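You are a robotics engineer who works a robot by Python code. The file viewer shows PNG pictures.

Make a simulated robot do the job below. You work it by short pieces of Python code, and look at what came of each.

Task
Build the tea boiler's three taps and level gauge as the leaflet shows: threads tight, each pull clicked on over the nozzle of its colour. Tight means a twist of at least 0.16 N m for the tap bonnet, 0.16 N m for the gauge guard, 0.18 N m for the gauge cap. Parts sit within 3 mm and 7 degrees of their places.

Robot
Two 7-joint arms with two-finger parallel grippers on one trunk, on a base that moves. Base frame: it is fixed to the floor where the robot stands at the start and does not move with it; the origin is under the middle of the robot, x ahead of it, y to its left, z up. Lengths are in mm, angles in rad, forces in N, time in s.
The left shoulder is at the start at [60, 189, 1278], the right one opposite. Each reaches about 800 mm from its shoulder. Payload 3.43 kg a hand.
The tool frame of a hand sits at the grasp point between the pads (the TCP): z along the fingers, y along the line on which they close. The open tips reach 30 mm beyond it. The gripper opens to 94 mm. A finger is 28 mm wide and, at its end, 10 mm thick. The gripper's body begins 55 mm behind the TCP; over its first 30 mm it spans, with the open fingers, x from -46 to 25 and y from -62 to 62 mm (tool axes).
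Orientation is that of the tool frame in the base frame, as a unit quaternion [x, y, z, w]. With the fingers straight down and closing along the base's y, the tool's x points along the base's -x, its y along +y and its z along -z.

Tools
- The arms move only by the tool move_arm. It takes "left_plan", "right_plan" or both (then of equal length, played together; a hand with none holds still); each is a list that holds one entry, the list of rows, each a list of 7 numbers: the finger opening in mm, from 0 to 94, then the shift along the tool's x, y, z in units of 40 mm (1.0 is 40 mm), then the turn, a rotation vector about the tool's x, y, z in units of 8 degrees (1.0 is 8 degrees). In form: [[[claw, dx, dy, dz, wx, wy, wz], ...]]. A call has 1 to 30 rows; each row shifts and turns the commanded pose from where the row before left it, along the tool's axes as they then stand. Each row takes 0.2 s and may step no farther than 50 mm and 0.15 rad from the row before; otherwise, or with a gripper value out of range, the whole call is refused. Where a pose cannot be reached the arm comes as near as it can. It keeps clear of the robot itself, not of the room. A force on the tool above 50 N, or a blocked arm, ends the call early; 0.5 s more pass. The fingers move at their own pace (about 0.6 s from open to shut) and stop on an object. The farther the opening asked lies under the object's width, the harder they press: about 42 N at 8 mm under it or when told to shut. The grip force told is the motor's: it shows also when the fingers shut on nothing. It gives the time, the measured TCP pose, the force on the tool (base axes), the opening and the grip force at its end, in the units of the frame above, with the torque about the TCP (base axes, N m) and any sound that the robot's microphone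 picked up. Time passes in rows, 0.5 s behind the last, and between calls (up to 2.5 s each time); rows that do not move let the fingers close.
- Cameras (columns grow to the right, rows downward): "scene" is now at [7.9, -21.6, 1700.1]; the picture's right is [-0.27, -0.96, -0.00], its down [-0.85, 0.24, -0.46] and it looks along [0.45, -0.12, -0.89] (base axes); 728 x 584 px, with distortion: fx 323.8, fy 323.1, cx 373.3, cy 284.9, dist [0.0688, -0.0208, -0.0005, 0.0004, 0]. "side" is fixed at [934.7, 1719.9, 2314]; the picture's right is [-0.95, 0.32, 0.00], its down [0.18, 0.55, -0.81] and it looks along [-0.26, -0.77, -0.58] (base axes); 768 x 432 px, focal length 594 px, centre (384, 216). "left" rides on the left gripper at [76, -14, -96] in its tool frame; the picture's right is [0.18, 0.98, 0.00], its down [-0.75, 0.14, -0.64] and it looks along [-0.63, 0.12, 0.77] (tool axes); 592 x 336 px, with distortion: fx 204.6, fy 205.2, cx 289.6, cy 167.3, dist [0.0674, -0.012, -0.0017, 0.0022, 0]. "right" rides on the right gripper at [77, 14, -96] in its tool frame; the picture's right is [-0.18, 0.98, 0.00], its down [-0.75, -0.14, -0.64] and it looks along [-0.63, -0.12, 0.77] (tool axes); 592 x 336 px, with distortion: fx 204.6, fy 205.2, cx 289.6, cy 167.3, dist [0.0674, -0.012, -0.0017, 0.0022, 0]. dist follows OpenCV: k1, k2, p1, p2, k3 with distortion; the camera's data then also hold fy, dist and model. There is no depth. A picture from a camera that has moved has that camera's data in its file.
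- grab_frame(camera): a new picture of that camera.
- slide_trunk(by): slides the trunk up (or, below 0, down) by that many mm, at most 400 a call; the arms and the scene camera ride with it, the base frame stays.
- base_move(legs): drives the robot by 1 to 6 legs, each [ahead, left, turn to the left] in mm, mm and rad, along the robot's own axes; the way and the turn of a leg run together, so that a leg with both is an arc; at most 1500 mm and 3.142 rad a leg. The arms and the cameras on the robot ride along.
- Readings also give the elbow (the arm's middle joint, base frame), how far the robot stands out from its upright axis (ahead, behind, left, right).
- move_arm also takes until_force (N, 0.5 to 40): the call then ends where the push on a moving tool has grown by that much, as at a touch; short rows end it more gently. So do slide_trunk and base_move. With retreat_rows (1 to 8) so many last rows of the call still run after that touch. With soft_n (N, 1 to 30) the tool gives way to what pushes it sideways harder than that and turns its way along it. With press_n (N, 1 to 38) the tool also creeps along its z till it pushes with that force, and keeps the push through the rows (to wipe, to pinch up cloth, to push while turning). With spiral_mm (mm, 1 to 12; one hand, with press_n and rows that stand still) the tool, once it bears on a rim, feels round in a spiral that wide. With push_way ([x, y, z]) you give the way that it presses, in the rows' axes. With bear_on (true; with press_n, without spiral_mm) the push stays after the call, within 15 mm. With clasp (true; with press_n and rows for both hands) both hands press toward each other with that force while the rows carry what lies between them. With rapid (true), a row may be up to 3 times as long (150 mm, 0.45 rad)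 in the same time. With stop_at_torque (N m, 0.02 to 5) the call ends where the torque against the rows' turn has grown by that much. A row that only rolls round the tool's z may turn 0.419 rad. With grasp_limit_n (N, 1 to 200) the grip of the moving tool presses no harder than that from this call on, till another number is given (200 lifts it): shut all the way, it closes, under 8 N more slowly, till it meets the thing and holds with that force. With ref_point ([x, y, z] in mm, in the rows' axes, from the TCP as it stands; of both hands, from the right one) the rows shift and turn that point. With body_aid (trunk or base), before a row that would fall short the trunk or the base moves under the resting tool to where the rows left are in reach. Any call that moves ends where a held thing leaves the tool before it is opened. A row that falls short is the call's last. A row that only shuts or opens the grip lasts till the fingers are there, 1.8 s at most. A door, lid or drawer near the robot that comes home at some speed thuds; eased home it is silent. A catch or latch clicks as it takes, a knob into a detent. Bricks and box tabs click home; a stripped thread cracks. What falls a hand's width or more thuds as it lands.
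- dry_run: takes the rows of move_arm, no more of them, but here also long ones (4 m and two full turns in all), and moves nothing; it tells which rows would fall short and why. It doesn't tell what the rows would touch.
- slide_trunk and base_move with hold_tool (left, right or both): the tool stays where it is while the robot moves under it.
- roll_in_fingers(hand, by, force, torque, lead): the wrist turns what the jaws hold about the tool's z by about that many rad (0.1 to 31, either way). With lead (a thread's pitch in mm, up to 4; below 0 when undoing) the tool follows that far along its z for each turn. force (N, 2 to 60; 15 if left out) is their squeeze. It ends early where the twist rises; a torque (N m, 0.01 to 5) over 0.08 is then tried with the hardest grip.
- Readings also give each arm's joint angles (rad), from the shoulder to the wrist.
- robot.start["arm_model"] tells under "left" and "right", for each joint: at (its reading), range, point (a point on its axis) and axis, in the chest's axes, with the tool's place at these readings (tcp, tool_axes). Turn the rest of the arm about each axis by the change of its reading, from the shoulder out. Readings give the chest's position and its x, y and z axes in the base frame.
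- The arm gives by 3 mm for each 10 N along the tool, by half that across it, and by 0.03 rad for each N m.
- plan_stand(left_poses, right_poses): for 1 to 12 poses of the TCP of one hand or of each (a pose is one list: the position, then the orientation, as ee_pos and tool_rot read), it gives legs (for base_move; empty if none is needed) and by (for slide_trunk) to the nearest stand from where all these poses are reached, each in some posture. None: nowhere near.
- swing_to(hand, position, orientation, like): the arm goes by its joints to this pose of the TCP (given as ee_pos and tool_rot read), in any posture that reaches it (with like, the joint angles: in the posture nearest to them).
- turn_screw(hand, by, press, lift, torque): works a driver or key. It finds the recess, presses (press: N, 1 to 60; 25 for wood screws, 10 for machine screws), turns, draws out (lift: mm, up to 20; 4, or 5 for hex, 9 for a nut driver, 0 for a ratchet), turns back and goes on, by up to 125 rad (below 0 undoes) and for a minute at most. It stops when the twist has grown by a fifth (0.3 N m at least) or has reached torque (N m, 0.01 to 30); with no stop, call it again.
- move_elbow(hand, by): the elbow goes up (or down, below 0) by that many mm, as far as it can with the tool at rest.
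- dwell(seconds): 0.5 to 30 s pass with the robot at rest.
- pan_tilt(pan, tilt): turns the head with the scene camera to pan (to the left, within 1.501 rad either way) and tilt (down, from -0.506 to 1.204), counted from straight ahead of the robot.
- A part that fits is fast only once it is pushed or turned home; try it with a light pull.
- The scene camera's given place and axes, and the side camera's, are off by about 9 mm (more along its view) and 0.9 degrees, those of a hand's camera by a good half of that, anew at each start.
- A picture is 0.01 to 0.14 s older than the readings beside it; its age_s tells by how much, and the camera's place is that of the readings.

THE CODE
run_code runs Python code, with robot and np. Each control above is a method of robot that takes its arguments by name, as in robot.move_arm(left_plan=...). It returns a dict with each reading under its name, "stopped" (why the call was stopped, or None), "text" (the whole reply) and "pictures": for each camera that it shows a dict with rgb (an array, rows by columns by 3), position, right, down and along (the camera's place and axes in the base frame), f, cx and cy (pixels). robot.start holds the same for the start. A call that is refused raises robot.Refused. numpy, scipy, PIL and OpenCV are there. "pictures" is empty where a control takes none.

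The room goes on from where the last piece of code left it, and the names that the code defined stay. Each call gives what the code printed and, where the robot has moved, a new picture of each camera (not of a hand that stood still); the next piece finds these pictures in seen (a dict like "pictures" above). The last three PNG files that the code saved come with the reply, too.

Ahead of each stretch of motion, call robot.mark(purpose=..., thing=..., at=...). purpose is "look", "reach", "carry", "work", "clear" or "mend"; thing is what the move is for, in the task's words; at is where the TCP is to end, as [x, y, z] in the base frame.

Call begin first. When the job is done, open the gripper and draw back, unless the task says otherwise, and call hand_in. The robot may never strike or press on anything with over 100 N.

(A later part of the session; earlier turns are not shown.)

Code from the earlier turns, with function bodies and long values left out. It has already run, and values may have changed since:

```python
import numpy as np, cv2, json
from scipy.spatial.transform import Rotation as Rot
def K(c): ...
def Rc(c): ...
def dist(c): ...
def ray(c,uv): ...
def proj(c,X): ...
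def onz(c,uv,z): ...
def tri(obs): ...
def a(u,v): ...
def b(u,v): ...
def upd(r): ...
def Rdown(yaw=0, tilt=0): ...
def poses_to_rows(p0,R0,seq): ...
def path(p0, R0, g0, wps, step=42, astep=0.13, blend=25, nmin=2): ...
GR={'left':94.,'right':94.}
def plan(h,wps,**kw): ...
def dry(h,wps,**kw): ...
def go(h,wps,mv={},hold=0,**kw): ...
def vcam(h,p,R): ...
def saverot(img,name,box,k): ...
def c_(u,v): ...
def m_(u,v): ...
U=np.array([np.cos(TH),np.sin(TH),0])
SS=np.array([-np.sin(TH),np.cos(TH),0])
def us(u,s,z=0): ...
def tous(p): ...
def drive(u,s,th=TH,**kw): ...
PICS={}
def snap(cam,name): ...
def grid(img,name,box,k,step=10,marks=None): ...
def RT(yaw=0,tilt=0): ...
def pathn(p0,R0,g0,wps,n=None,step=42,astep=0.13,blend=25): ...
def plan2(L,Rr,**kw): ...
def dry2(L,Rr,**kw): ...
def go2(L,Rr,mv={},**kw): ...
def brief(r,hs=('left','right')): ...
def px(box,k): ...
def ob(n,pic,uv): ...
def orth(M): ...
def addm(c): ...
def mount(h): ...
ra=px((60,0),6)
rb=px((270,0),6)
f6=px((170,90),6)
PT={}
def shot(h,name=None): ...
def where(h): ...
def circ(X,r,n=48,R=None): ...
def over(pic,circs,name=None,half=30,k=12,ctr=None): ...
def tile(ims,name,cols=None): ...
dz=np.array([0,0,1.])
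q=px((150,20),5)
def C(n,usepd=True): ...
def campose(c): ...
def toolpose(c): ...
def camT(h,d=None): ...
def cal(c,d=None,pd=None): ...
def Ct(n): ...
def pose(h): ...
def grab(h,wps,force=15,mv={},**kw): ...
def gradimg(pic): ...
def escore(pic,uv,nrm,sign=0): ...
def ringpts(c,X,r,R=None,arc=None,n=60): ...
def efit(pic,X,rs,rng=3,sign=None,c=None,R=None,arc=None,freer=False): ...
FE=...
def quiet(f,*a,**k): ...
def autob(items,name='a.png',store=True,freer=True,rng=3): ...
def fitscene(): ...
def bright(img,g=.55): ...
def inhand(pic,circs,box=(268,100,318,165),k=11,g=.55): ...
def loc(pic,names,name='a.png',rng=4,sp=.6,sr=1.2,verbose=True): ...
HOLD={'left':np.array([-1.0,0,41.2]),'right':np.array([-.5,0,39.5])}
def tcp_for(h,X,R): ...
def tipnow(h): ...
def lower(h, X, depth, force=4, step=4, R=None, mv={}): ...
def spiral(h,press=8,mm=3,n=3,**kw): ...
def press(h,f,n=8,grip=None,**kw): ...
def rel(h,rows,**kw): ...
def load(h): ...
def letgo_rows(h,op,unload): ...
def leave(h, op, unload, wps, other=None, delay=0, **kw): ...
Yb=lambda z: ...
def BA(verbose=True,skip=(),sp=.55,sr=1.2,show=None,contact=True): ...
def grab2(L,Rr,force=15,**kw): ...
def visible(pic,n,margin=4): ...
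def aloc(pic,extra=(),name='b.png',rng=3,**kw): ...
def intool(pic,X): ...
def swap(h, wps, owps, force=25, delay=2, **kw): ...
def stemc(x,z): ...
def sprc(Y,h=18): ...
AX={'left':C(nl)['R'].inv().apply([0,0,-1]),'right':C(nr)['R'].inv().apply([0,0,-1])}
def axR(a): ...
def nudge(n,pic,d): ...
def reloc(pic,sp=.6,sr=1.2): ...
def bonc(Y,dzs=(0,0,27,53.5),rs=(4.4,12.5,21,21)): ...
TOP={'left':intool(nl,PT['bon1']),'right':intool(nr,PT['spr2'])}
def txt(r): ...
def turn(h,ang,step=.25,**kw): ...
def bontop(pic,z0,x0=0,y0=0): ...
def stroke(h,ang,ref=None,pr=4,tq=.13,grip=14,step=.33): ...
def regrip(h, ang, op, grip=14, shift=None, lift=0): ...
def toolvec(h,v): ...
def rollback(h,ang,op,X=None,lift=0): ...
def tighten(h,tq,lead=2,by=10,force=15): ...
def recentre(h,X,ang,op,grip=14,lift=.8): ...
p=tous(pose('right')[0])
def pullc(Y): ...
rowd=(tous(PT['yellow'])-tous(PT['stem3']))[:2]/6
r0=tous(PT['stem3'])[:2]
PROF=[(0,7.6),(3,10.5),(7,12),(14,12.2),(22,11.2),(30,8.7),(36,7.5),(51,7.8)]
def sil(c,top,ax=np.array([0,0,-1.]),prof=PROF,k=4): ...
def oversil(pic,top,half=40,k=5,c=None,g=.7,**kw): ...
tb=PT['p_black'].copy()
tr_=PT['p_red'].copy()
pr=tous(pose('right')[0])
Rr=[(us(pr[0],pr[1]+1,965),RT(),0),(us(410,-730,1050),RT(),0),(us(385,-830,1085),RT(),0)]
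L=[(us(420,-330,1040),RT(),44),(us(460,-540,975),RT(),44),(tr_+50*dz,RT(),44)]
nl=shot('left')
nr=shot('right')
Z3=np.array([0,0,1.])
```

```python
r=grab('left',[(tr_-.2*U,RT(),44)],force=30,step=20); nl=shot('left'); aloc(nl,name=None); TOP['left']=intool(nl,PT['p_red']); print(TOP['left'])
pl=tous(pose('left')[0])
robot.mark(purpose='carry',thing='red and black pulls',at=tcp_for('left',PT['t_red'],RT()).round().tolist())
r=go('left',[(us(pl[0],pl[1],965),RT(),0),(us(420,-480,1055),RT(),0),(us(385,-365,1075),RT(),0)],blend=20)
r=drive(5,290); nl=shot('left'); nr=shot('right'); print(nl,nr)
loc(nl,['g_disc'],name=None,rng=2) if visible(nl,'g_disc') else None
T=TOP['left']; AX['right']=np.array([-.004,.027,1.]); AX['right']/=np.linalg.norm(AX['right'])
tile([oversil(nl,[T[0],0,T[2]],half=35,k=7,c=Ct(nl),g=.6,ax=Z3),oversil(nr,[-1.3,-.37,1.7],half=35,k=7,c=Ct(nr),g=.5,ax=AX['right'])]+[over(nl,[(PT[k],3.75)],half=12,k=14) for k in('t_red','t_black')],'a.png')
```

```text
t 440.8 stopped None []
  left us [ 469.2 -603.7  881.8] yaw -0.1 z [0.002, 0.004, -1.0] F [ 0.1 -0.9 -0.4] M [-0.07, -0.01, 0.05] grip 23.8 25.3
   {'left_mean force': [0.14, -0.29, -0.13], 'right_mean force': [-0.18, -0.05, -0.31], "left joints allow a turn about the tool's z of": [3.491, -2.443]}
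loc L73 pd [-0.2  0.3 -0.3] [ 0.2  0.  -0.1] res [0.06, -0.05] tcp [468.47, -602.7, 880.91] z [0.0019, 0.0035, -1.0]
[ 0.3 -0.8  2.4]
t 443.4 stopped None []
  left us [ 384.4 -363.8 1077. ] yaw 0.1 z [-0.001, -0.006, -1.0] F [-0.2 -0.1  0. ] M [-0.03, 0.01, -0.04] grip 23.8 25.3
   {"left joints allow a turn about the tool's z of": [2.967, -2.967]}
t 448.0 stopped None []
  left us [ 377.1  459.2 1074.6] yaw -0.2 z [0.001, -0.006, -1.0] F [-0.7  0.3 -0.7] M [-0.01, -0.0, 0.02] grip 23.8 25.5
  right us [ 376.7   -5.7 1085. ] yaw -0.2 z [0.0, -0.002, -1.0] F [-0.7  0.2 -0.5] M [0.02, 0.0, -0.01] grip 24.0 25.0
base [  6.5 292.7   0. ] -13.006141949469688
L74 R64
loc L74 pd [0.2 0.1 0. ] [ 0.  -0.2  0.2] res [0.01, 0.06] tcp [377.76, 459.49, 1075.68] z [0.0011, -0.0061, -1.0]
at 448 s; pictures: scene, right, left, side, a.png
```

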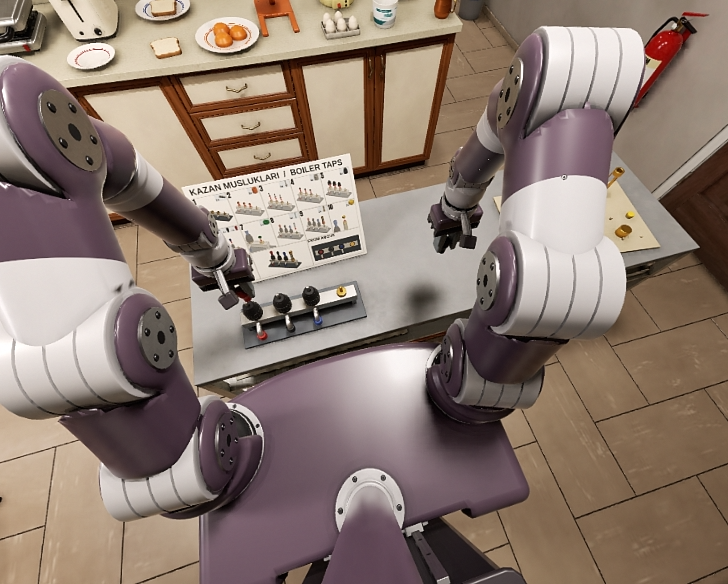

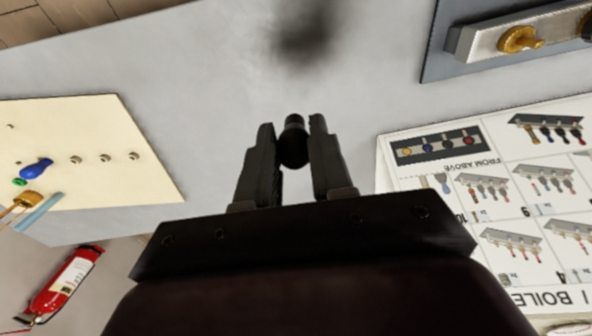

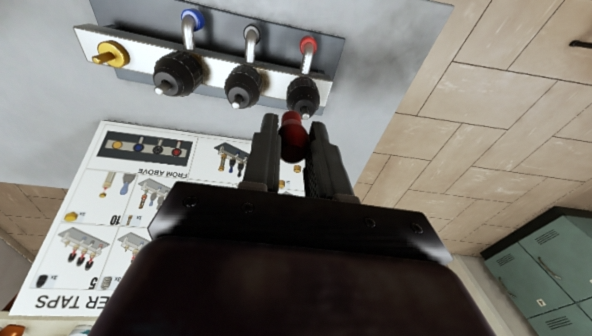

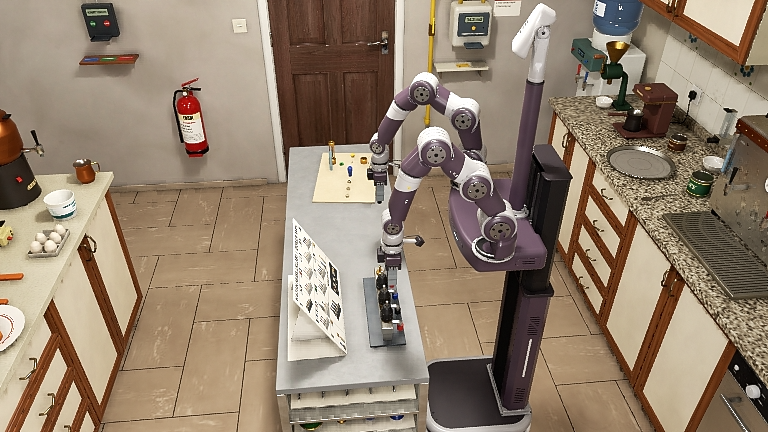

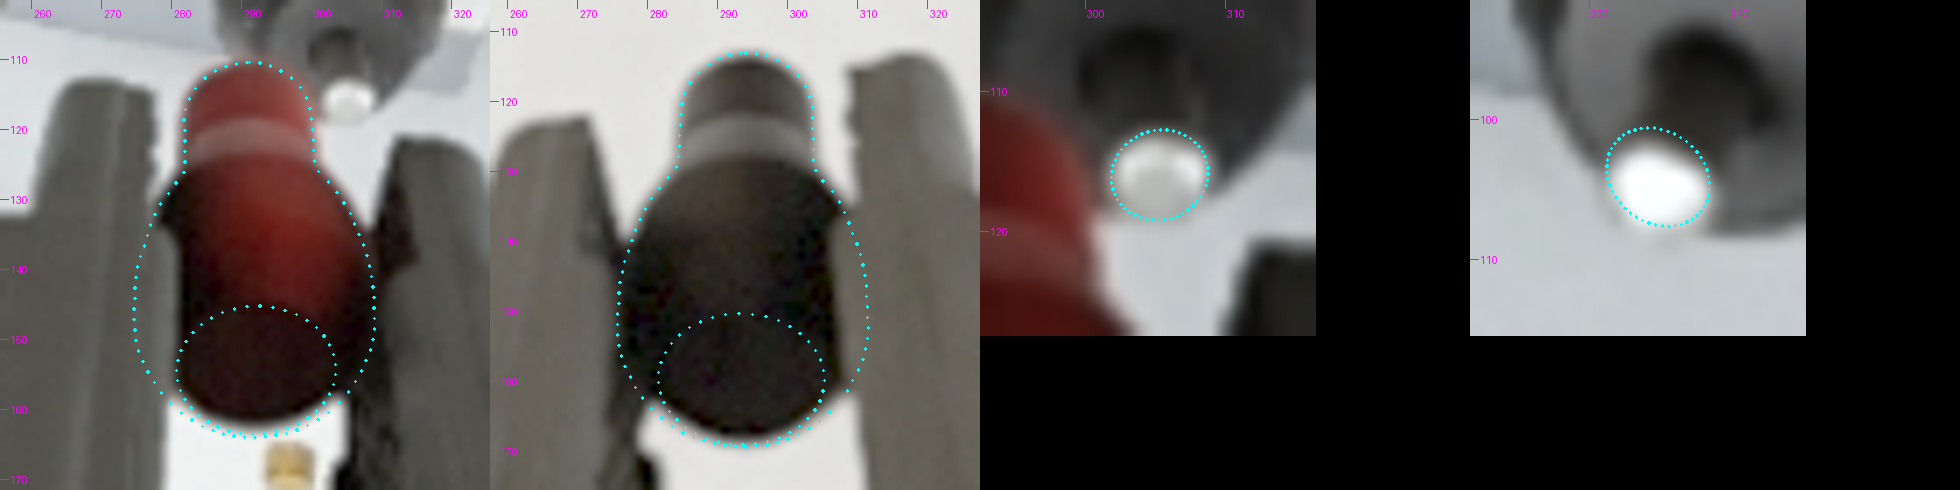

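```python
HOLD['left']=np.array([.4,0,53.4]); X=PT['t_red']
r=go('left',[(tcp_for('left',X+9*dz,RT()),RT(),0)],step=20); nl=shot('left'); print(nl)
loc(nl,['g_disc'],name=None,rng=2) if visible(nl,'g_disc') else None
print('tip - target',tous(tipnow('left')-X))
tile([over(nl,[(PT[k],3.75)],half=12,k=14) for k in('t_red','t_black','t_blue')],'a.png')
```

```text
t 449.2 stopped None []
  left us [ 393.   479.3 1038.8] yaw -0.2 z [-0.002, -0.0, -1.0] F [ 0.6 -0.3 -0.4] M [-0.02, -0.02, -0.04] grip 23.8 25.5
   {"left joints allow a turn about the tool's z of": [2.967, -2.967]}
L75
loc L75 pd [0.5 0.1 0.1] [-0.1 -0.2  0.4] res [-0.01, 0.09] tcp [393.28, 479.27, 1039.29] z [-0.0023, -0.0006, -1.0]
tip - target [-1.1  0.4  9.4]
at 449 s; pictures: scene, left, side, a.png
```

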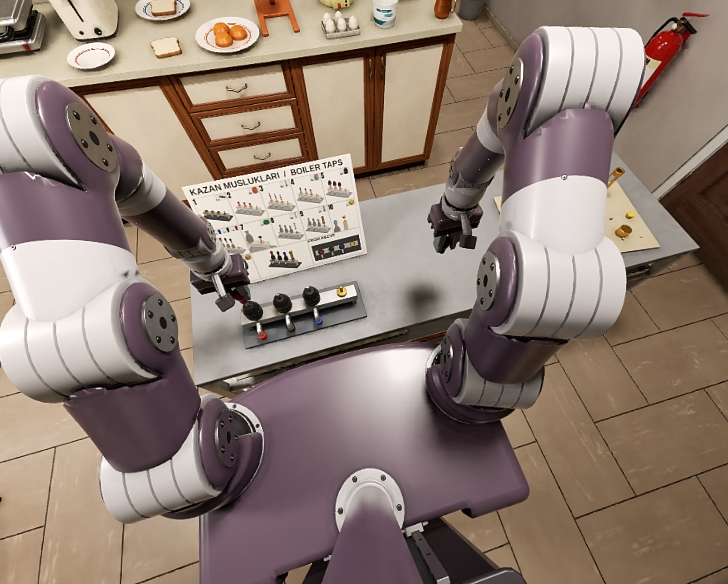

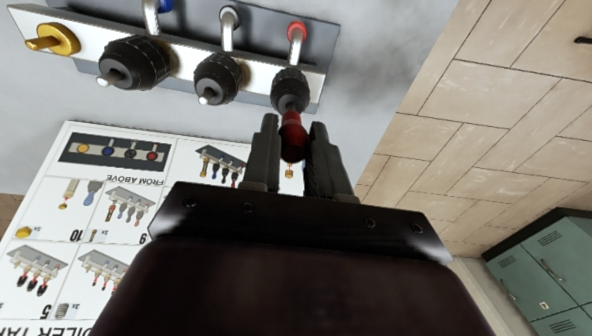

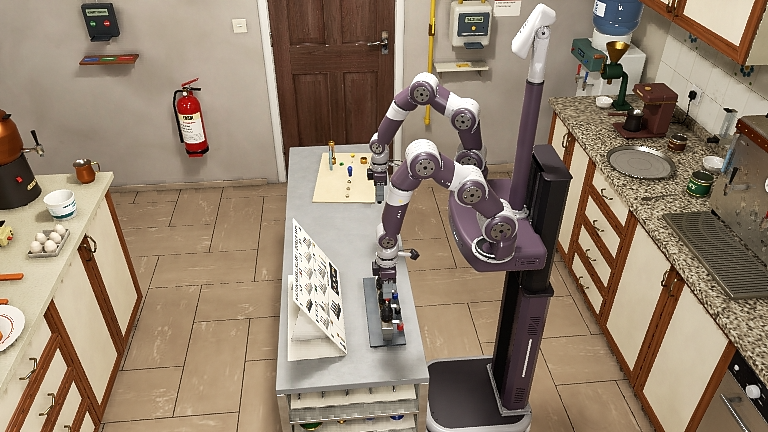

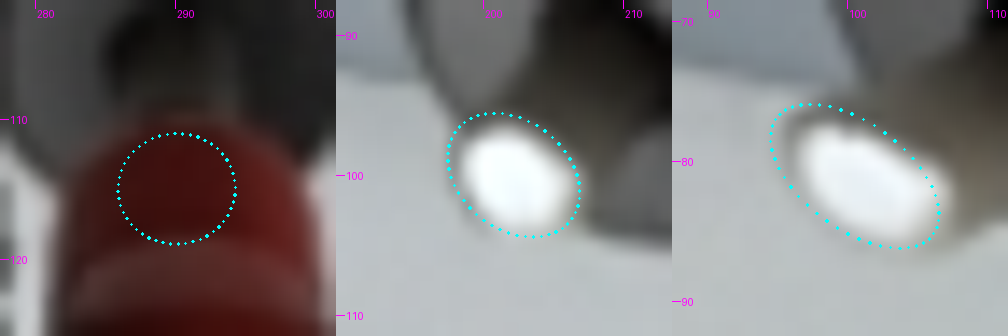

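```python
r=lower('left',X,19,force=5,step=4); txt(r)
```

```text
t 451.7 stopped stopped in row 9 (left hand): the force on the tool changed by as much as was asked; the commanded pose now lies on the row's line, as far along as the tool got [('heard', 'snap')]
  left us [ 393.6  479.1 1014.3] yaw 0.3 z [0.004, 0.0, -1.0] F [-1.1 -0.9 -0.7] M [-0.01, -0.03, 0.01] grip 23.8 25.2
   {"left joints allow a turn about the tool's z of": [2.967, -2.967], 'heard': 'snap', 'stopped in row 9 (left hand)': "the force on the tool changed by as much as was asked; the commanded pose now lies on the row's line, as far along as the tool got"}
L76 tip - target [  0.1  -0.2 -16.3]
["left joints allow a turn about the tool's z of: [2.967, -2.967]", 'heard: snap', "stopped in row 9 (left hand): the force on the tool changed by as much as was asked; the commanded pose now lies on the row's line, as far along as the tool got"]
at 452 s; pictures: scene, left, side
```

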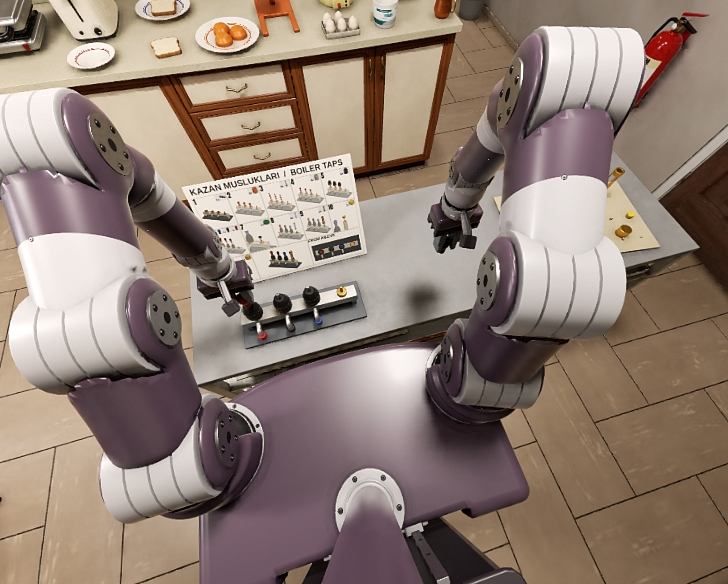

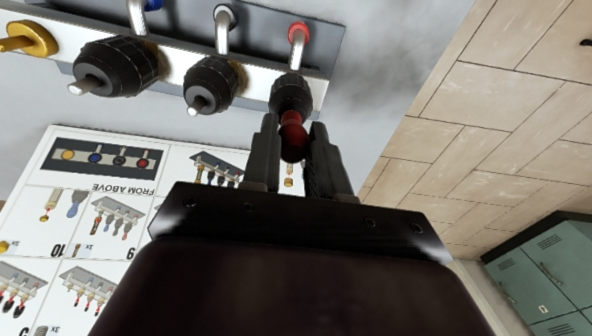

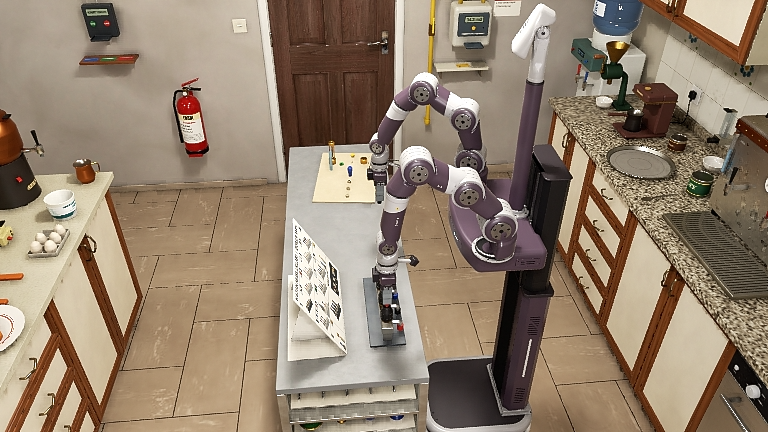

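```python
def pulltest(h,f=4,mm=7):
    p0=pose(h)[0]
    r=rel(h,[[GR[h],0,0,-1/40,0,0,0]]*mm,until_force=f); print('rose',(pose(h)[0]-p0)[2]); return r
robot.mark(purpose='work',thing='red pull',at=pose('left')[0].round().tolist())
r=press('left',10,5); z0=where('left')[2]
r=rel('left',[[0,0,0,-2.5/40,0,0,0],[0,0,0,-1.2/40,0,0,0],[0,0,0,-1.2/40,0,0,0]]+[[0,0,0,0,0,0,0]]*3); print('rose',where('left')[2]-z0)
```

```text
t 452.8 stopped None []
  left us [ 393.6  478.8 1014.1] yaw 0.2 z [0.004, 0.002, -1.0] F [-1.6  0.9 10.9] M [0.09, 0.12, 0.01] grip 23.8 25.2
   {'left_mean force': [-0.63, 0.6, 9.26], 'right_mean force': [-0.07, 0.11, -0.22], "left joints allow a turn about the tool's z of": [2.967, -2.967]}
[]
  true left [394.33, 479.15, 1013.74] yaw 0.26 z [0.0033, 0.0021, -1.0]
t 454.7 stopped None []
  left us [ 395.1  478.9 1015.4] yaw 0.2 z [0.006, 0.001, -1.0] F [ 0.9  0.3 -1.3] M [0.04, 0.01, -0.01] grip 23.7 25.3
   {'left_mean force': [-0.05, 0.09, -1.01], 'right_mean force': [0.14, 0.04, -0.28], "left joints allow a turn about the tool's z of": [2.967, -2.967]}
  true left [394.76, 478.48, 1014.95] yaw 0.25 z [0.0053, 0.0005, -1.0]
rose 1.2096640679008033
at 455 s; pictures: scene, side
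```

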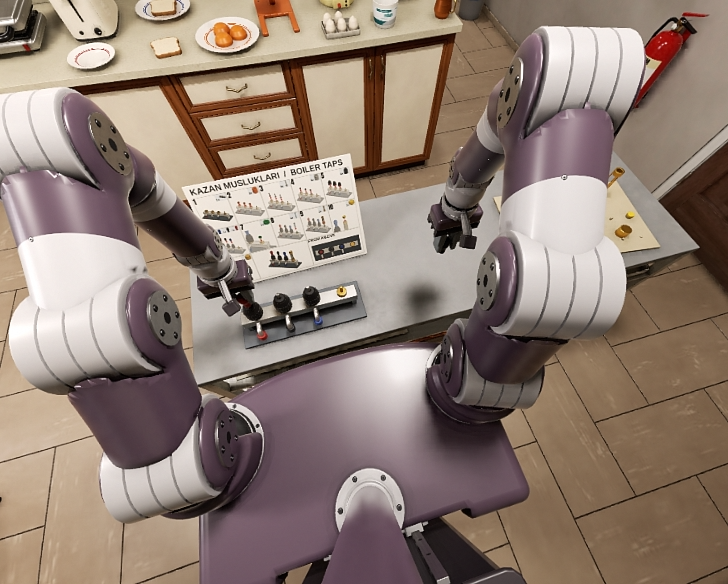

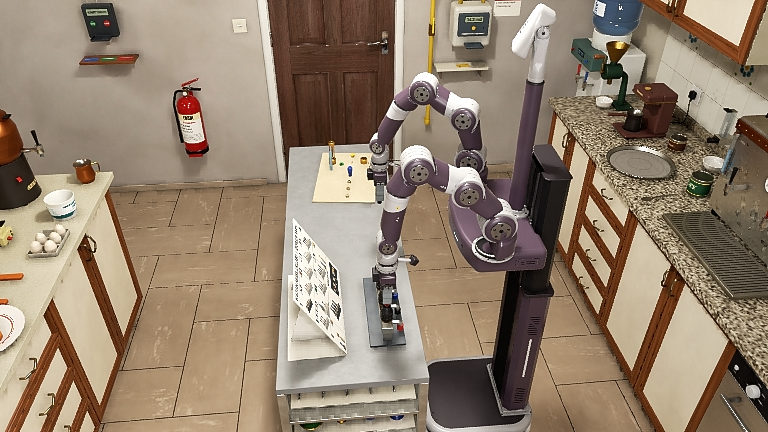

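```python
r=rel('left',[[0,0,0,-.8/40,0,0,0]]*5,until_force=2.5); txt(r); print('rose',where('left')[2]-z0)
```

```text
t 455.6 stopped stopped in row 2 (left hand): the force on the tool changed by as much as was asked; the commanded pose now lies on the row's line, as far along as the tool got []
  left us [ 395.2  479.1 1015.4] yaw 0.2 z [0.004, 0.0, -1.0] F [ 0.   0.3 -1.3] M [-0.01, -0.01, -0.02] grip 23.7 25.1
   {"left joints allow a turn about the tool's z of": [2.967, -2.967], 'stopped in row 2 (left hand)': "the force on the tool changed by as much as was asked; the commanded pose now lies on the row's line, as far along as the tool got"}
["left joints allow a turn about the tool's z of: [2.967, -2.967]", "stopped in row 2 (left hand): the force on the tool changed by as much as was asked; the commanded pose now lies on the row's line, as far along as the tool got"]
  true left [394.88, 478.57, 1014.99] yaw 0.25 z [0.0042, -0.0001, -1.0]
rose 1.2484509116998197
at 456 s; pictures: scene, side
```

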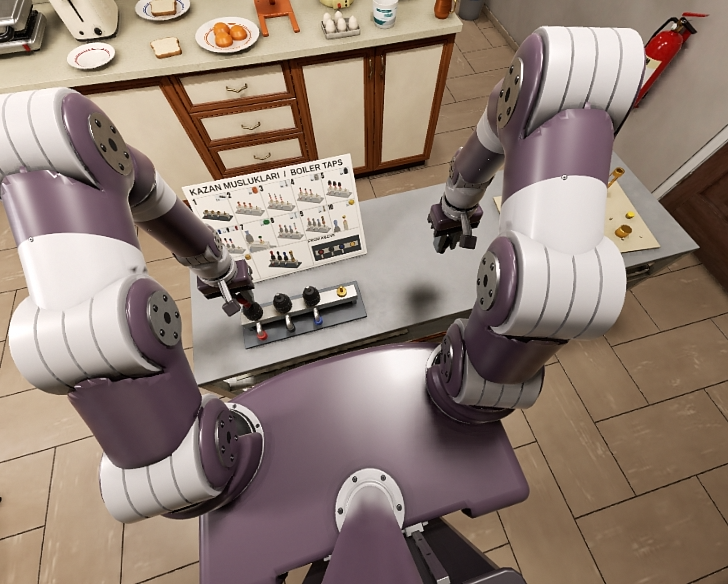

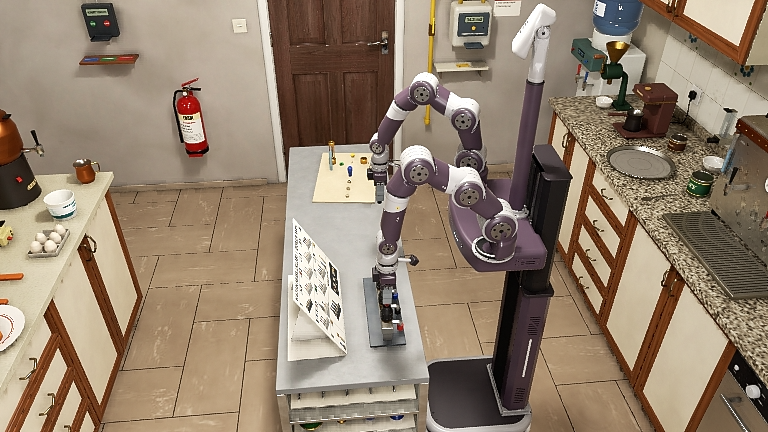

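```python
def placeR(h,yaw=0): return RT(yaw)*Rot.align_vectors([[0,0,1]],[AX[h]])[0]
def leave2(h,op,down,wps,other=None,delay=0,**kw):
    if down: rel(h,[[GR[h],0,0,down/40,0,0,0]])
    return leave(h,op,0,wps,other=other,delay=delay,**kw)
def letgo_rows(h,op,unload):
    rows=[]
    if abs(unload)>.3: rows.append([GR[h],0,0,-unload/40,0,0,0])
    rows.append([op,0,0,0,0,0,0]); return rows
HOLD['right']=np.array([-1.5,1.0,52.7]); RP=placeR('right'); X=PT['t_black']
p=tous(pose('left')[0])
L=[(us(p[0],p[1],1070),RT(),42),(us(385,640,1090),RT(),44)]
Rr=[(us(390,300,1085),RT(),0),(tcp_for('right',X+25*dz-10*SS,RP),RP,0),(tcp_for('right',X+13*dz,RP),RP,0)]
d=dry2(L,Rr)
robot.mark(purpose='carry',thing='black pull to the black tap',at=tcp_for('right',X-16*dz,RP).round().tolist())
r=leave('left',40,-1.6,L,other=Rr,delay=0,step=35,blend=15); nl=shot('left'); nr=shot('right'); print(nl,nr)
loc(nr,['g_disc'],name='b.png',rng=2); print('tip - target',tous(tipnow('right')-X))
PT['q_red']=PT['t_red']+35*dz
tile([over(nr,[(PT[k],3.75)],half=12,k=14) for k in('t_black','t_blue')]+[oversil(nr,PT['q_red'],half=40,k=4.2)],'a.png')
```

```text
12 every row is in reach
t 460.0 stopped None []
  left us [ 386.1  639.2 1086.4] yaw -0.2 z [0.0, -0.002, -1.0] F [ 0.1  0.3 -0.3] M [0.0, 0.0, 0.0] grip 44.1 0.1
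  right us [ 393.   404.4 1041.4] yaw 0.0 z [-0.011, -0.025, -1.0] F [-0.2  0.2 -0.8] M [-0.04, 0.04, 0.0] grip 24.0 24.7
   {"left joints allow a turn about the tool's z of": [2.443, -3.491], "right joints allow a turn about the tool's z of": [2.094, -3.665]}
L77 R65
R65 g_disc shift [0.01, -0.5] r [12.74]
loc R65 pd [ 0.3 -0.1  0.2] [-0.2 -0.2  0.2] res [-0.01, 0.12] tcp [393.01, 403.85, 1041.57] z [-0.0104, -0.0254, -0.9996]
tip - target [-1.3  0.1 12.9]
at 460 s; pictures: scene, right, left, side, b.png, a.png
```

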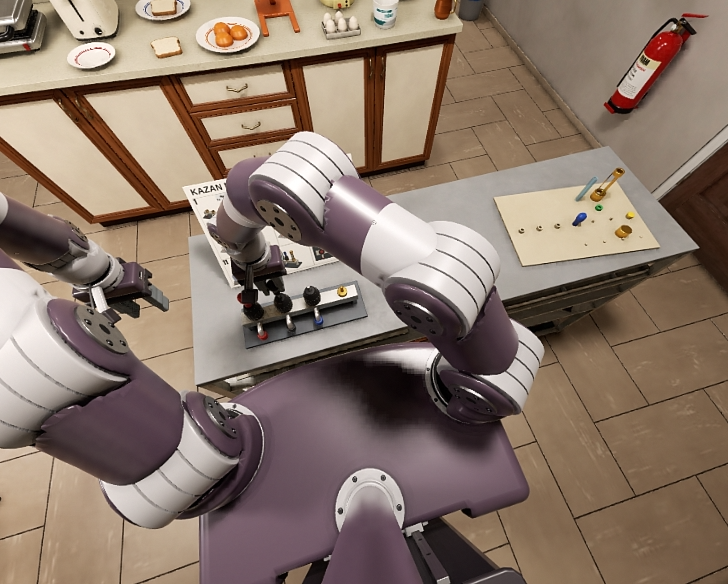

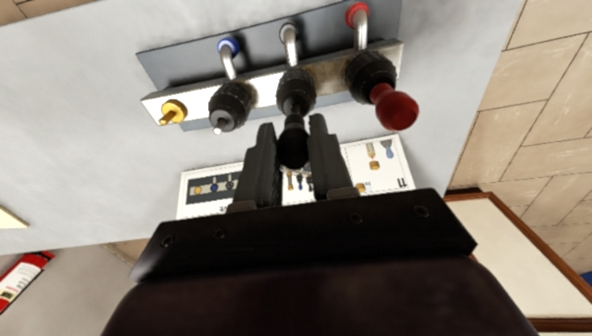

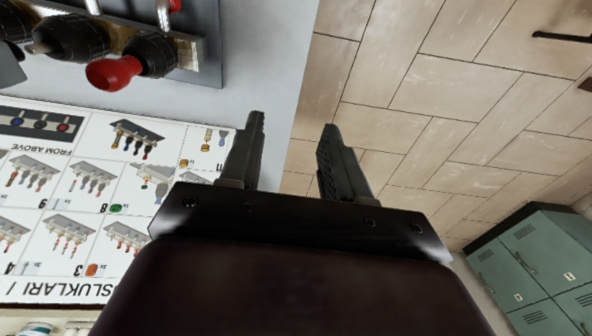

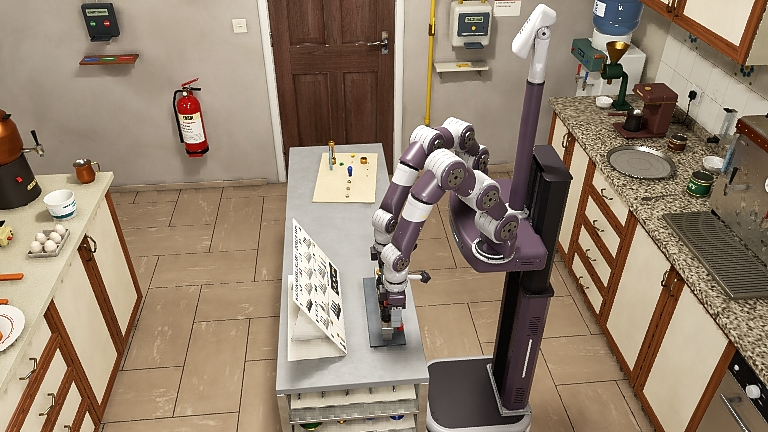

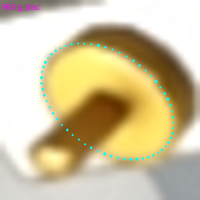

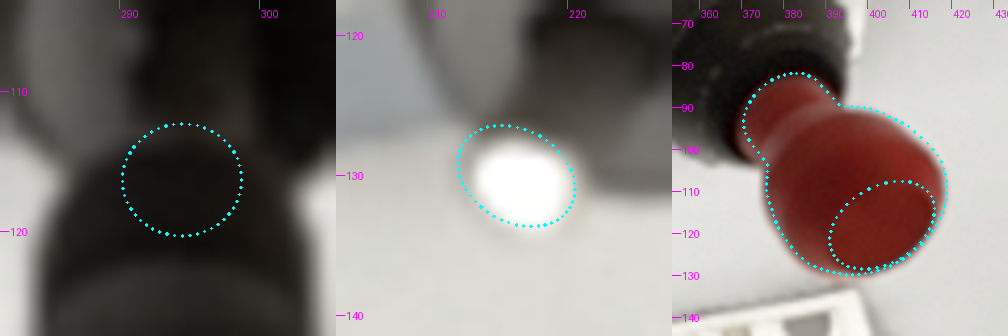

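```python
X=PT['t_black']+.5*U
r=lower('right',X,19,force=6,step=4,R=RP); e_=tous(tipnow('right')-X)
if e_[2]<-14.5 and 'snap' in str(r.get('heard')):
    robot.mark(purpose='work',thing='black pull',at=pose('right')[0].round().tolist())
    z0=where('right')[2]
    r=rel('right',[[0,0,0,-.8/40,0,0,0]]*6,until_force=3); print('rose',where('right')[2]-z0)
```

```text
t 462.6 stopped stopped in row 9 (right hand): the force on the tool changed by as much as was asked; the commanded pose now lies on the row's line, as far along as the tool got [('heard', 'snap')]
  right us [ 394.5  403.7 1013.3] yaw 0.2 z [-0.005, -0.025, -1.0] F [-0.7  1.1 -0.4] M [0.12, 0.09, 0.0] grip 24.0 24.9
   {"right joints allow a turn about the tool's z of": [2.094, -3.665], 'heard': 'snap', 'stopped in row 9 (right hand)': "the force on the tool changed by as much as was asked; the commanded pose now lies on the row's line, as far along as the tool got"}
R66 tip - target [  0.1   0.3 -15.3]
  true right [394.66, 404.08, 1013.32] yaw 0.09 z [-0.0046, -0.0253, -0.9997]
t 463.9 stopped stopped in row 4 (right hand): the force on the tool changed by as much as was asked; the commanded pose now lies on the row's line, as far along as the tool got []
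  right us [ 394.7  404.3 1013.6] yaw 0.1 z [0.001, -0.026, -1.0] F [-1.   2.  -0.9] M [0.1, 0.14, 0.0] grip 24.0 25.2
   {"right joints allow a turn about the tool's z of": [2.094, -3.665], 'stopped in row 4 (right hand)': "the force on the tool changed by as much as was asked; the commanded pose now lies on the row's line, as far along as the tool got"}
  true right [394.36, 403.93, 1013.27] yaw 0.09 z [-0.0003, -0.0267, -0.9996]
rose -0.047546293000664264
at 464 s; pictures: scene, right, side
```

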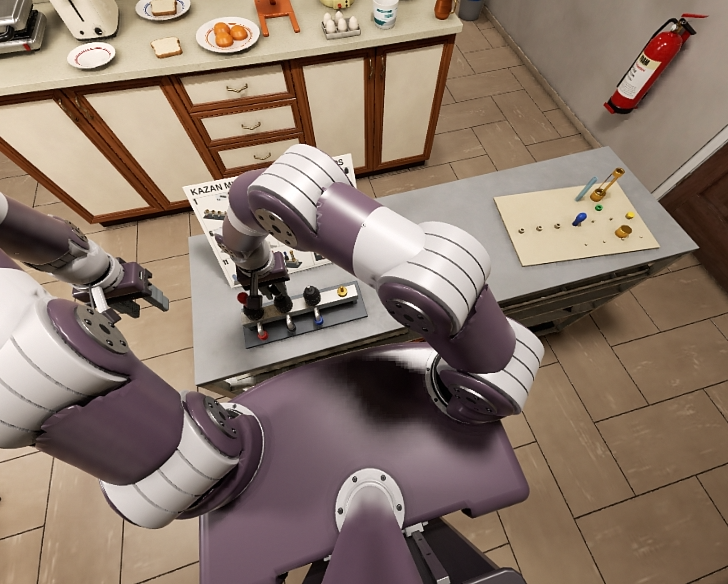

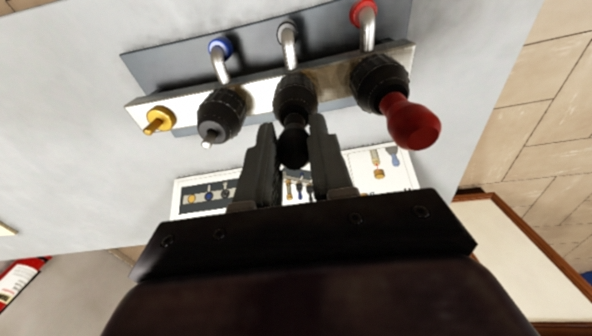

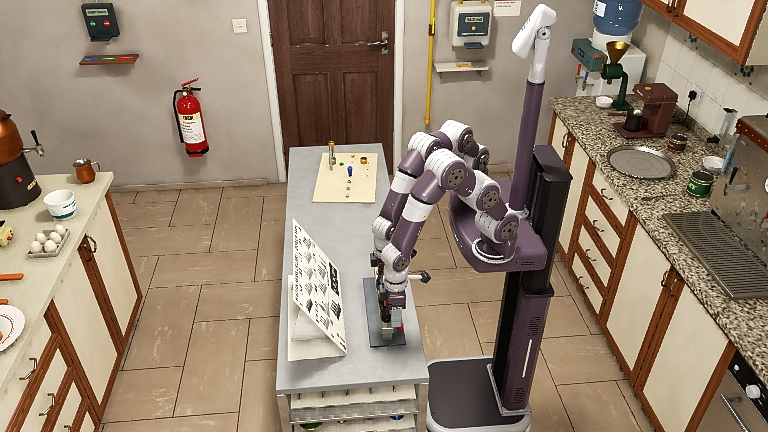

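```python
p=tous(pose('right')[0])
Rr=[(us(p[0],p[1],1072),RT(),42),(us(390,300,1085),RT(-5,8),38),(us(390,160,1075),RT(-12,15),32)]
robot.mark(purpose='clear',thing='black pull',at=Rr[-1][0].round().tolist())
r=leave('right',40,-.6,Rr,step=35,blend=15); nl=shot('left'); nr=shot('right'); print(nl,nr)
PT['q_black']=PT['t_black']+35*dz
im0=oversil(nl,PT['q_black'],half=45,k=4.2)
RG=RT(-12,23); MAT=827.5
cen=PT['green'].copy()
xg=7.
# near tip corner 1 mm over the mat, seal axis crossing the tip line at tool x = xg
t=cen-RG.apply([xg,0,30]); t[2]+= (MAT+1.0)-(t+RG.apply([14,0,30]))[2]; tg=t; print(tous(tg),'tip over mat at seal axis',(t+RG.apply([xg,0,30]))[2]-MAT)
def clear(t,R,g,objs):
    boxes={'body':([-46,-62,-85],[25,62,-55]),'upper':([-50,-62,-140],[40,62,-85]),'f+':([-14,g/2,5],[14,g/2+10,30]),'f-':([-14,-g/2-10,5],[14,-g/2,30]),'F+':([-14,g/2,-55],[14,g/2+20,5]),'F-':([-14,-g/2-20,-55],[14,-g/2,5]),'cam':([58,-8,-135],[105,35,-85])}
    out={}
    for n,(X,segs) in objs.items():
        pts=np.concatenate([circ(np.r_[X[:2],z],r_,24) for z0,z1,r_ in segs for z in np.linspace(z0,z1,12)]); q=R.inv().apply(pts-t)
        ds={b:np.linalg.norm(np.maximum(0,np.maximum(np.array(lo)-q,q-np.array(hi))),axis=1).min() for b,(lo,hi) in boxes.items()}; b=min(ds,key=ds.get); out[n]=(b,round(float(ds[b]),1),round(float(ds['body']),1))
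    return out
OB={'guard':(PT['guard'],[(827,852,17.5),(852,946,14)]),'glass':(PT['glass'],[(827,928,6.5)]),'blue':(PT['p_blue'],[(827,879,12.3)]),'yellow':(PT['yellow'],[(827,842,10.5)]),'cap':(us(403,-662),[(827,850,17)])}
print(tous(PT['glass']),clear(tg,RG,31,OB),clear(tg+40*dz,RG,31,OB))
robot.mark(purpose='reach',thing='green seal',at=tg.round().tolist())
r=drive(10,-490)
hv=tg-RG.apply([0,0,45])
r=go('right',[(hv+RG.apply([0,0,-50])+20*dz,RG,31),(hv,RG,31)],step=30,blend=15); nr=shot('right'); print(nr)
loc(nr,['green']+(['yellow'] if visible(nr,'yellow') else []),name='b.png')
tile([im0,over(nr,[(PT['green'],10.3),(PT['green']-8.5*dz,10.3)],half=22,k=9)],'a.png')
```

```text
t 466.8 stopped None []
  right us [ 389.1  160.7 1075. ] yaw -12.1 z [0.256, -0.054, -0.965] F [ 0.3 -0.8  0. ] M [0.02, -0.02, 0.0] grip 32.6 0.0
   {"right joints allow a turn about the tool's z of": [2.269, -5.411]}
L78 R67
[ 507.5 -649.7  861.6] tip over mat at seal axis 3.7351178994249494
[ 563.4 -604.1  927.2] {'guard': ('f-', 11.1, 17.3), 'glass': ('body', 18.0, 18.0), 'blue': ('body', 33.4, 33.4), 'yellow': ('F-', 43.9, 61.6), 'cap': ('cam', 53.9, 64.9)} {'guard': ('f-', 14.6, 29.7), 'glass': ('F+', 30.3, 45.8), 'blue': ('F+', 63.8, 67.8), 'yellow': ('f-', 62.3, 101.1), 'cap': ('f-', 82.6, 100.0)}
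t 470.9 stopped None []
  left us [ 388.6 -145.3 1087.6] yaw -0.1 z [-0.0, 0.004, -1.0] F [-1.3 -0.6 -0.1] M [0.0, 0.0, 0.02] grip 44.1 0.0
  right us [ 393.5 -625.2 1075.6] yaw -12.1 z [0.256, -0.054, -0.965] F [-0.2  0.6  0. ] M [-0.01, 0.01, 0.01] grip 32.6 0.2
base [   6.4 -491.     0. ] -13.06343772898277
t 472.9 stopped None []
  right us [ 489.5 -644.4  904.9] yaw -12.0 z [0.379, -0.088, -0.921] F [-1.6 -0.4  0. ] M [-0.01, 0.03, 0.03] grip 30.4 0.0
   {"right joints allow a turn about the tool's z of": [1.745, -6.109]}
R68
R68 green shift [-1.25, -0.36] r [10.34, 3.4]
R68 yellow shift [-1.1, -0.39] r [10.51]
loc R68 pd [0.4 0.8 0.4] [ 0.2 -0.1  0.1] res [0.26, 0.06, -0.06, 0.01] tcp [490.14, -643.5, 904.45] z [0.3793, -0.0875, -0.9211]
at 473 s; pictures: scene, right, left, side, b.png, a.png
```

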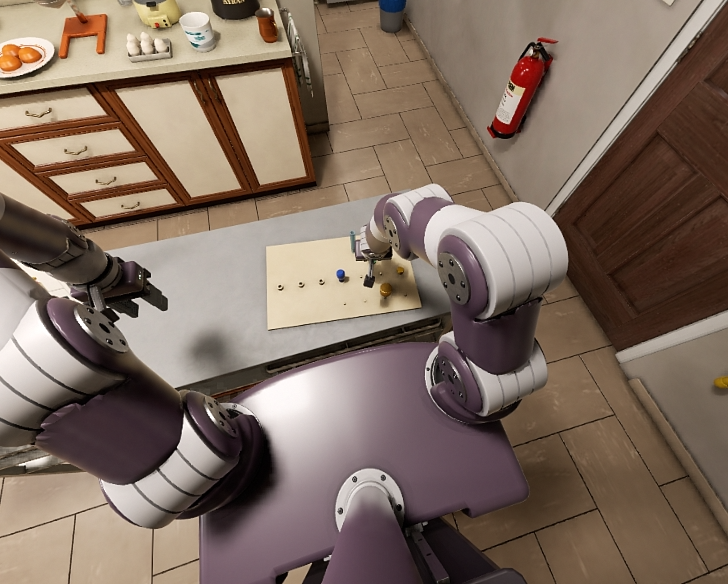

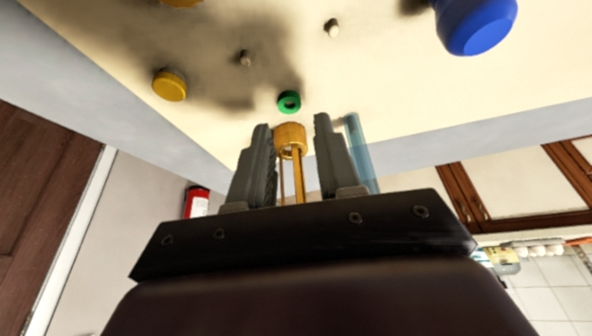

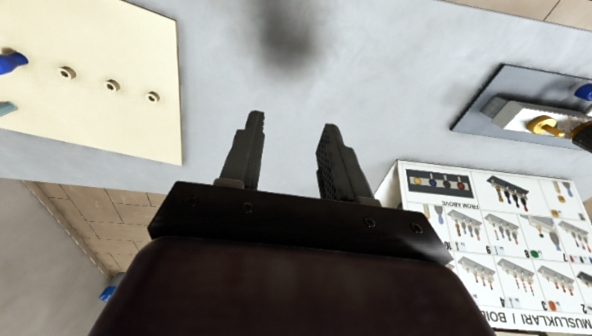

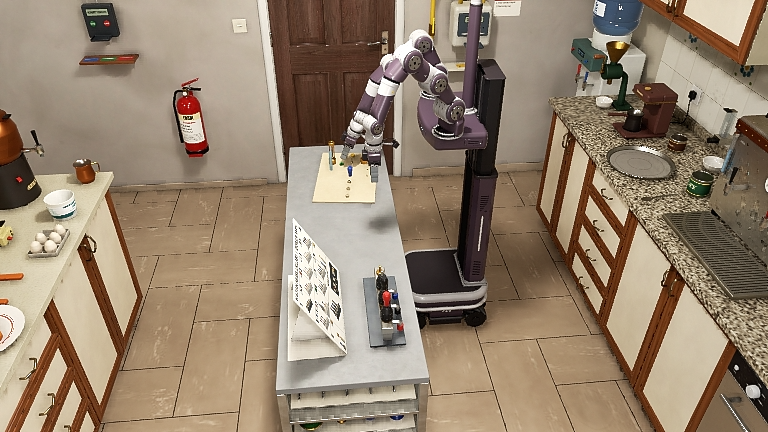

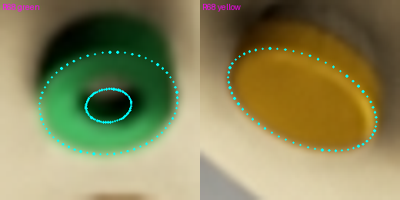

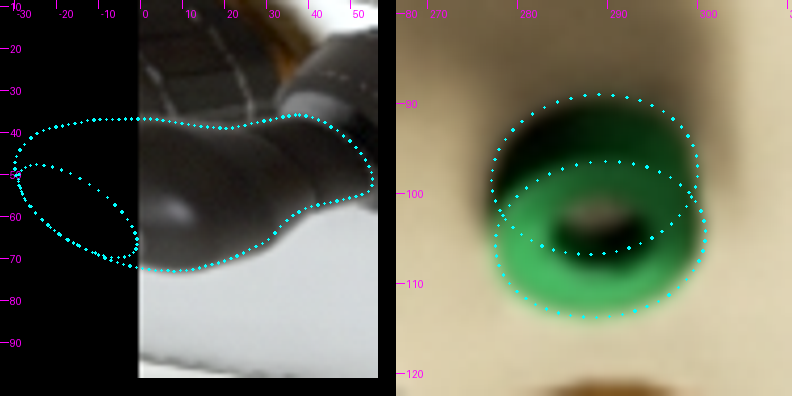

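```python
import inspect
print(where('right')); print(where('left'))
print(tous(tg) if 'tg' in globals() else None)
print({k:np.round(tous(v),1).tolist() for k,v in PT.items()})
print(OB if 'OB' in globals() else None)
```

```text
  true right [490.14, -643.5, 904.45] yaw -11.95 z [0.3793, -0.0875, -0.9211]
[ 490.1 -643.5  904.5]
  true left [388.37, -143.56, 1087.74] yaw -0.08 z [0.0001, 0.0015, -1.0]
[ 388.4 -143.6 1087.7]
[ 507.5 -649.7  861.6]
{'cup1': [413.0, -548.6, 849.6], 'cup3': [547.6, -715.7, 849.8], 'green': [512.7, -650.8, 836.2], 'stem1': [481.4, -484.0, 890.7], 'glass': [563.4, -604.1, 927.2], 'peg1': [395.4, -535.2, 832.3], 'peg2': [388.5, -594.7, 832.1], 'yellow': [455.1, -722.9, 841.7], 'matFR': [604.8, -780.1, 826.9], 'matFL': [656.3, -338.7, 823.9], 'spr1': [608.0, -421.3, 846.5], 'cup2': [513.2, -526.5, 849.4], 'stem3': [494.3, -364.8, 892.2], 'bon2': [550.5, -379.0, 880.6], 'stem2': [487.6, -424.4, 891.5], 'peg4': [375.7, -713.7, 831.2], 'peg3': [382.1, -654.1, 831.7], 'bon1': [427.9, -349.7, 879.9], 's_red': [393.7, 478.1, 915.1], 's_black': [394.8, 404.2, 914.9], 's_blue': [396.2, 329.0, 914.7], 'c_red': [394.5, 478.4, 924.5], 'g_tip': [397.8, 248.6, 929.6], 'c_black': [395.1, 403.6, 924.5], 'guard': [556.7, -668.8, 945.7], 'c_blue': [395.9, 328.9, 924.3], 't_red': [393.8, 478.8, 976.4], 'bon3': [592.8, -502.6, 881.0], 'g_disc': [397.6, 248.4, 905.6], 'spr2': [574.7, -748.0, 846.5], 'spr3': [403.9, -730.2, 846.5], 't_black': [395.3, 403.4, 975.9], 't_blue': [396.0, 329.7, 976.3], 'b_red': [393.7, 478.1, 956.0], 'p_blue': [474.7, -543.8, 878.5], 'p_red': [468.2, -603.5, 878.5], 'p_black': [461.6, -663.2, 878.5], 'q_red': [393.8, 478.8, 1011.4], 'q_black': [395.3, 403.4, 1010.9]}
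{'guard': (array([ 394.7, -775.5,  945.7]), [(827, 852, 17.5), (852, 946, 14)]), 'glass': (array([ 415.5, -713.9,  927.2]), [(827, 928, 6.5)]), 'blue': (array([ 342.4, -635.5,  878.5]), [(827, 879, 12.3)]), 'yellow': (array([ 283.6, -805.7,  841.7]), [(827, 842, 10.5)]), 'cap': (array([ 246.3, -734.8,    0. ]), [(827, 850, 17)])}
at 473 s; pictures: none, as the robot has not moved
```

```python
robot.mark(purpose='reach',thing='green seal',at=[float(x) for x in tg])
r=grab('right',[(tg,RG,31)],force=15,step=15)
print(txt(r) if isinstance(r,dict) else r)
where('right')
p=shot('right'); print(p)
print(np.round(intool(p,PT['green']),1))
im=PICS[p]['rgb'] if isinstance(PICS[p],dict) else PICS[p]
print(type(PICS[p]))
```

```text
t 475.3 stopped None []
  right us [ 507.2 -650.6  862.1] yaw -12.1 z [0.388, -0.084, -0.918] F [1.5 0.5 2.8] M [0.02, -0.09, -0.02] grip 19.5 12.0
   {'left_mean force': [-0.2, 0.01, 0.07], 'right_mean force': [0.62, -0.06, 2.2], "right joints allow a turn about the tool's z of": [2.094, -6.109]}
["right joints allow a turn about the tool's z of: [2.094, -6.109]"]
None
  true right [507.37, -650.42, 861.85] yaw -12.15 z [0.3883, -0.084, -0.9177]
R69
[ 5.4  0.8 25.6]
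<class 'dict'>
at 475 s; pictures: scene, right, side
```

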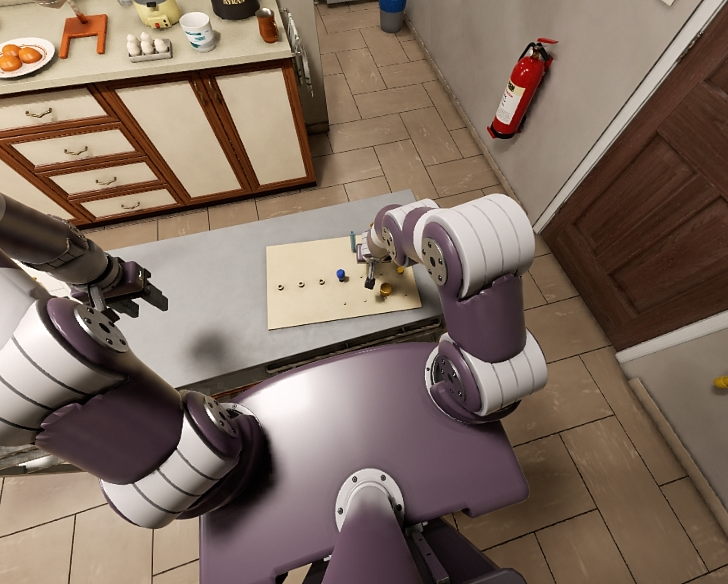

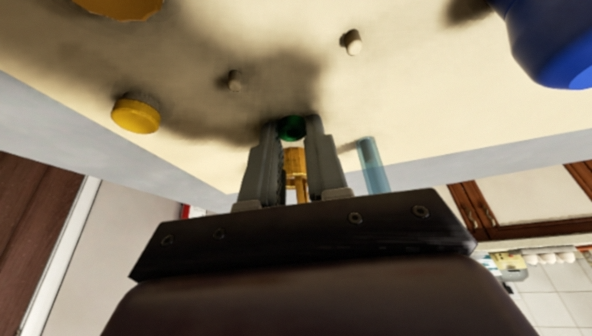

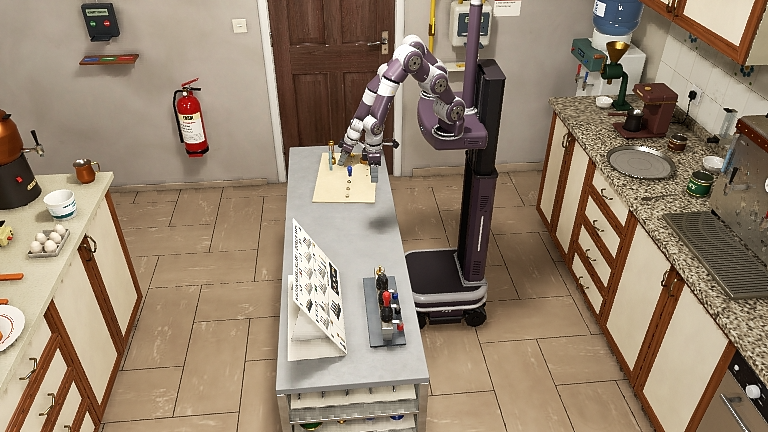

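```python
ims=[over('R69',[(PT['green'],10.3),(PT['green'],4.4),(PT['green']-8.5*dz,10.3)],half=30,k=12)]
print(type(ims[0]))
g=PICS['R69']['rgb']
from PIL import Image
crop=Image.fromarray(bright(g,0.55)[98:158,262:322]).resize((720,720),Image.BICUBIC)
tile([ims[0],crop],'a.png')
print(HOLD,AX)
```

```text
<class 'PIL.Image.Image'>
{'left': array([ 0.4,  0. , 53.4]), 'right': array([-1.5,  1. , 52.7])} {'left': array([ 0.2, -0. ,  1. ]), 'right': array([-0.,  0.,  1.])}
at 475 s; pictures: a.png
```

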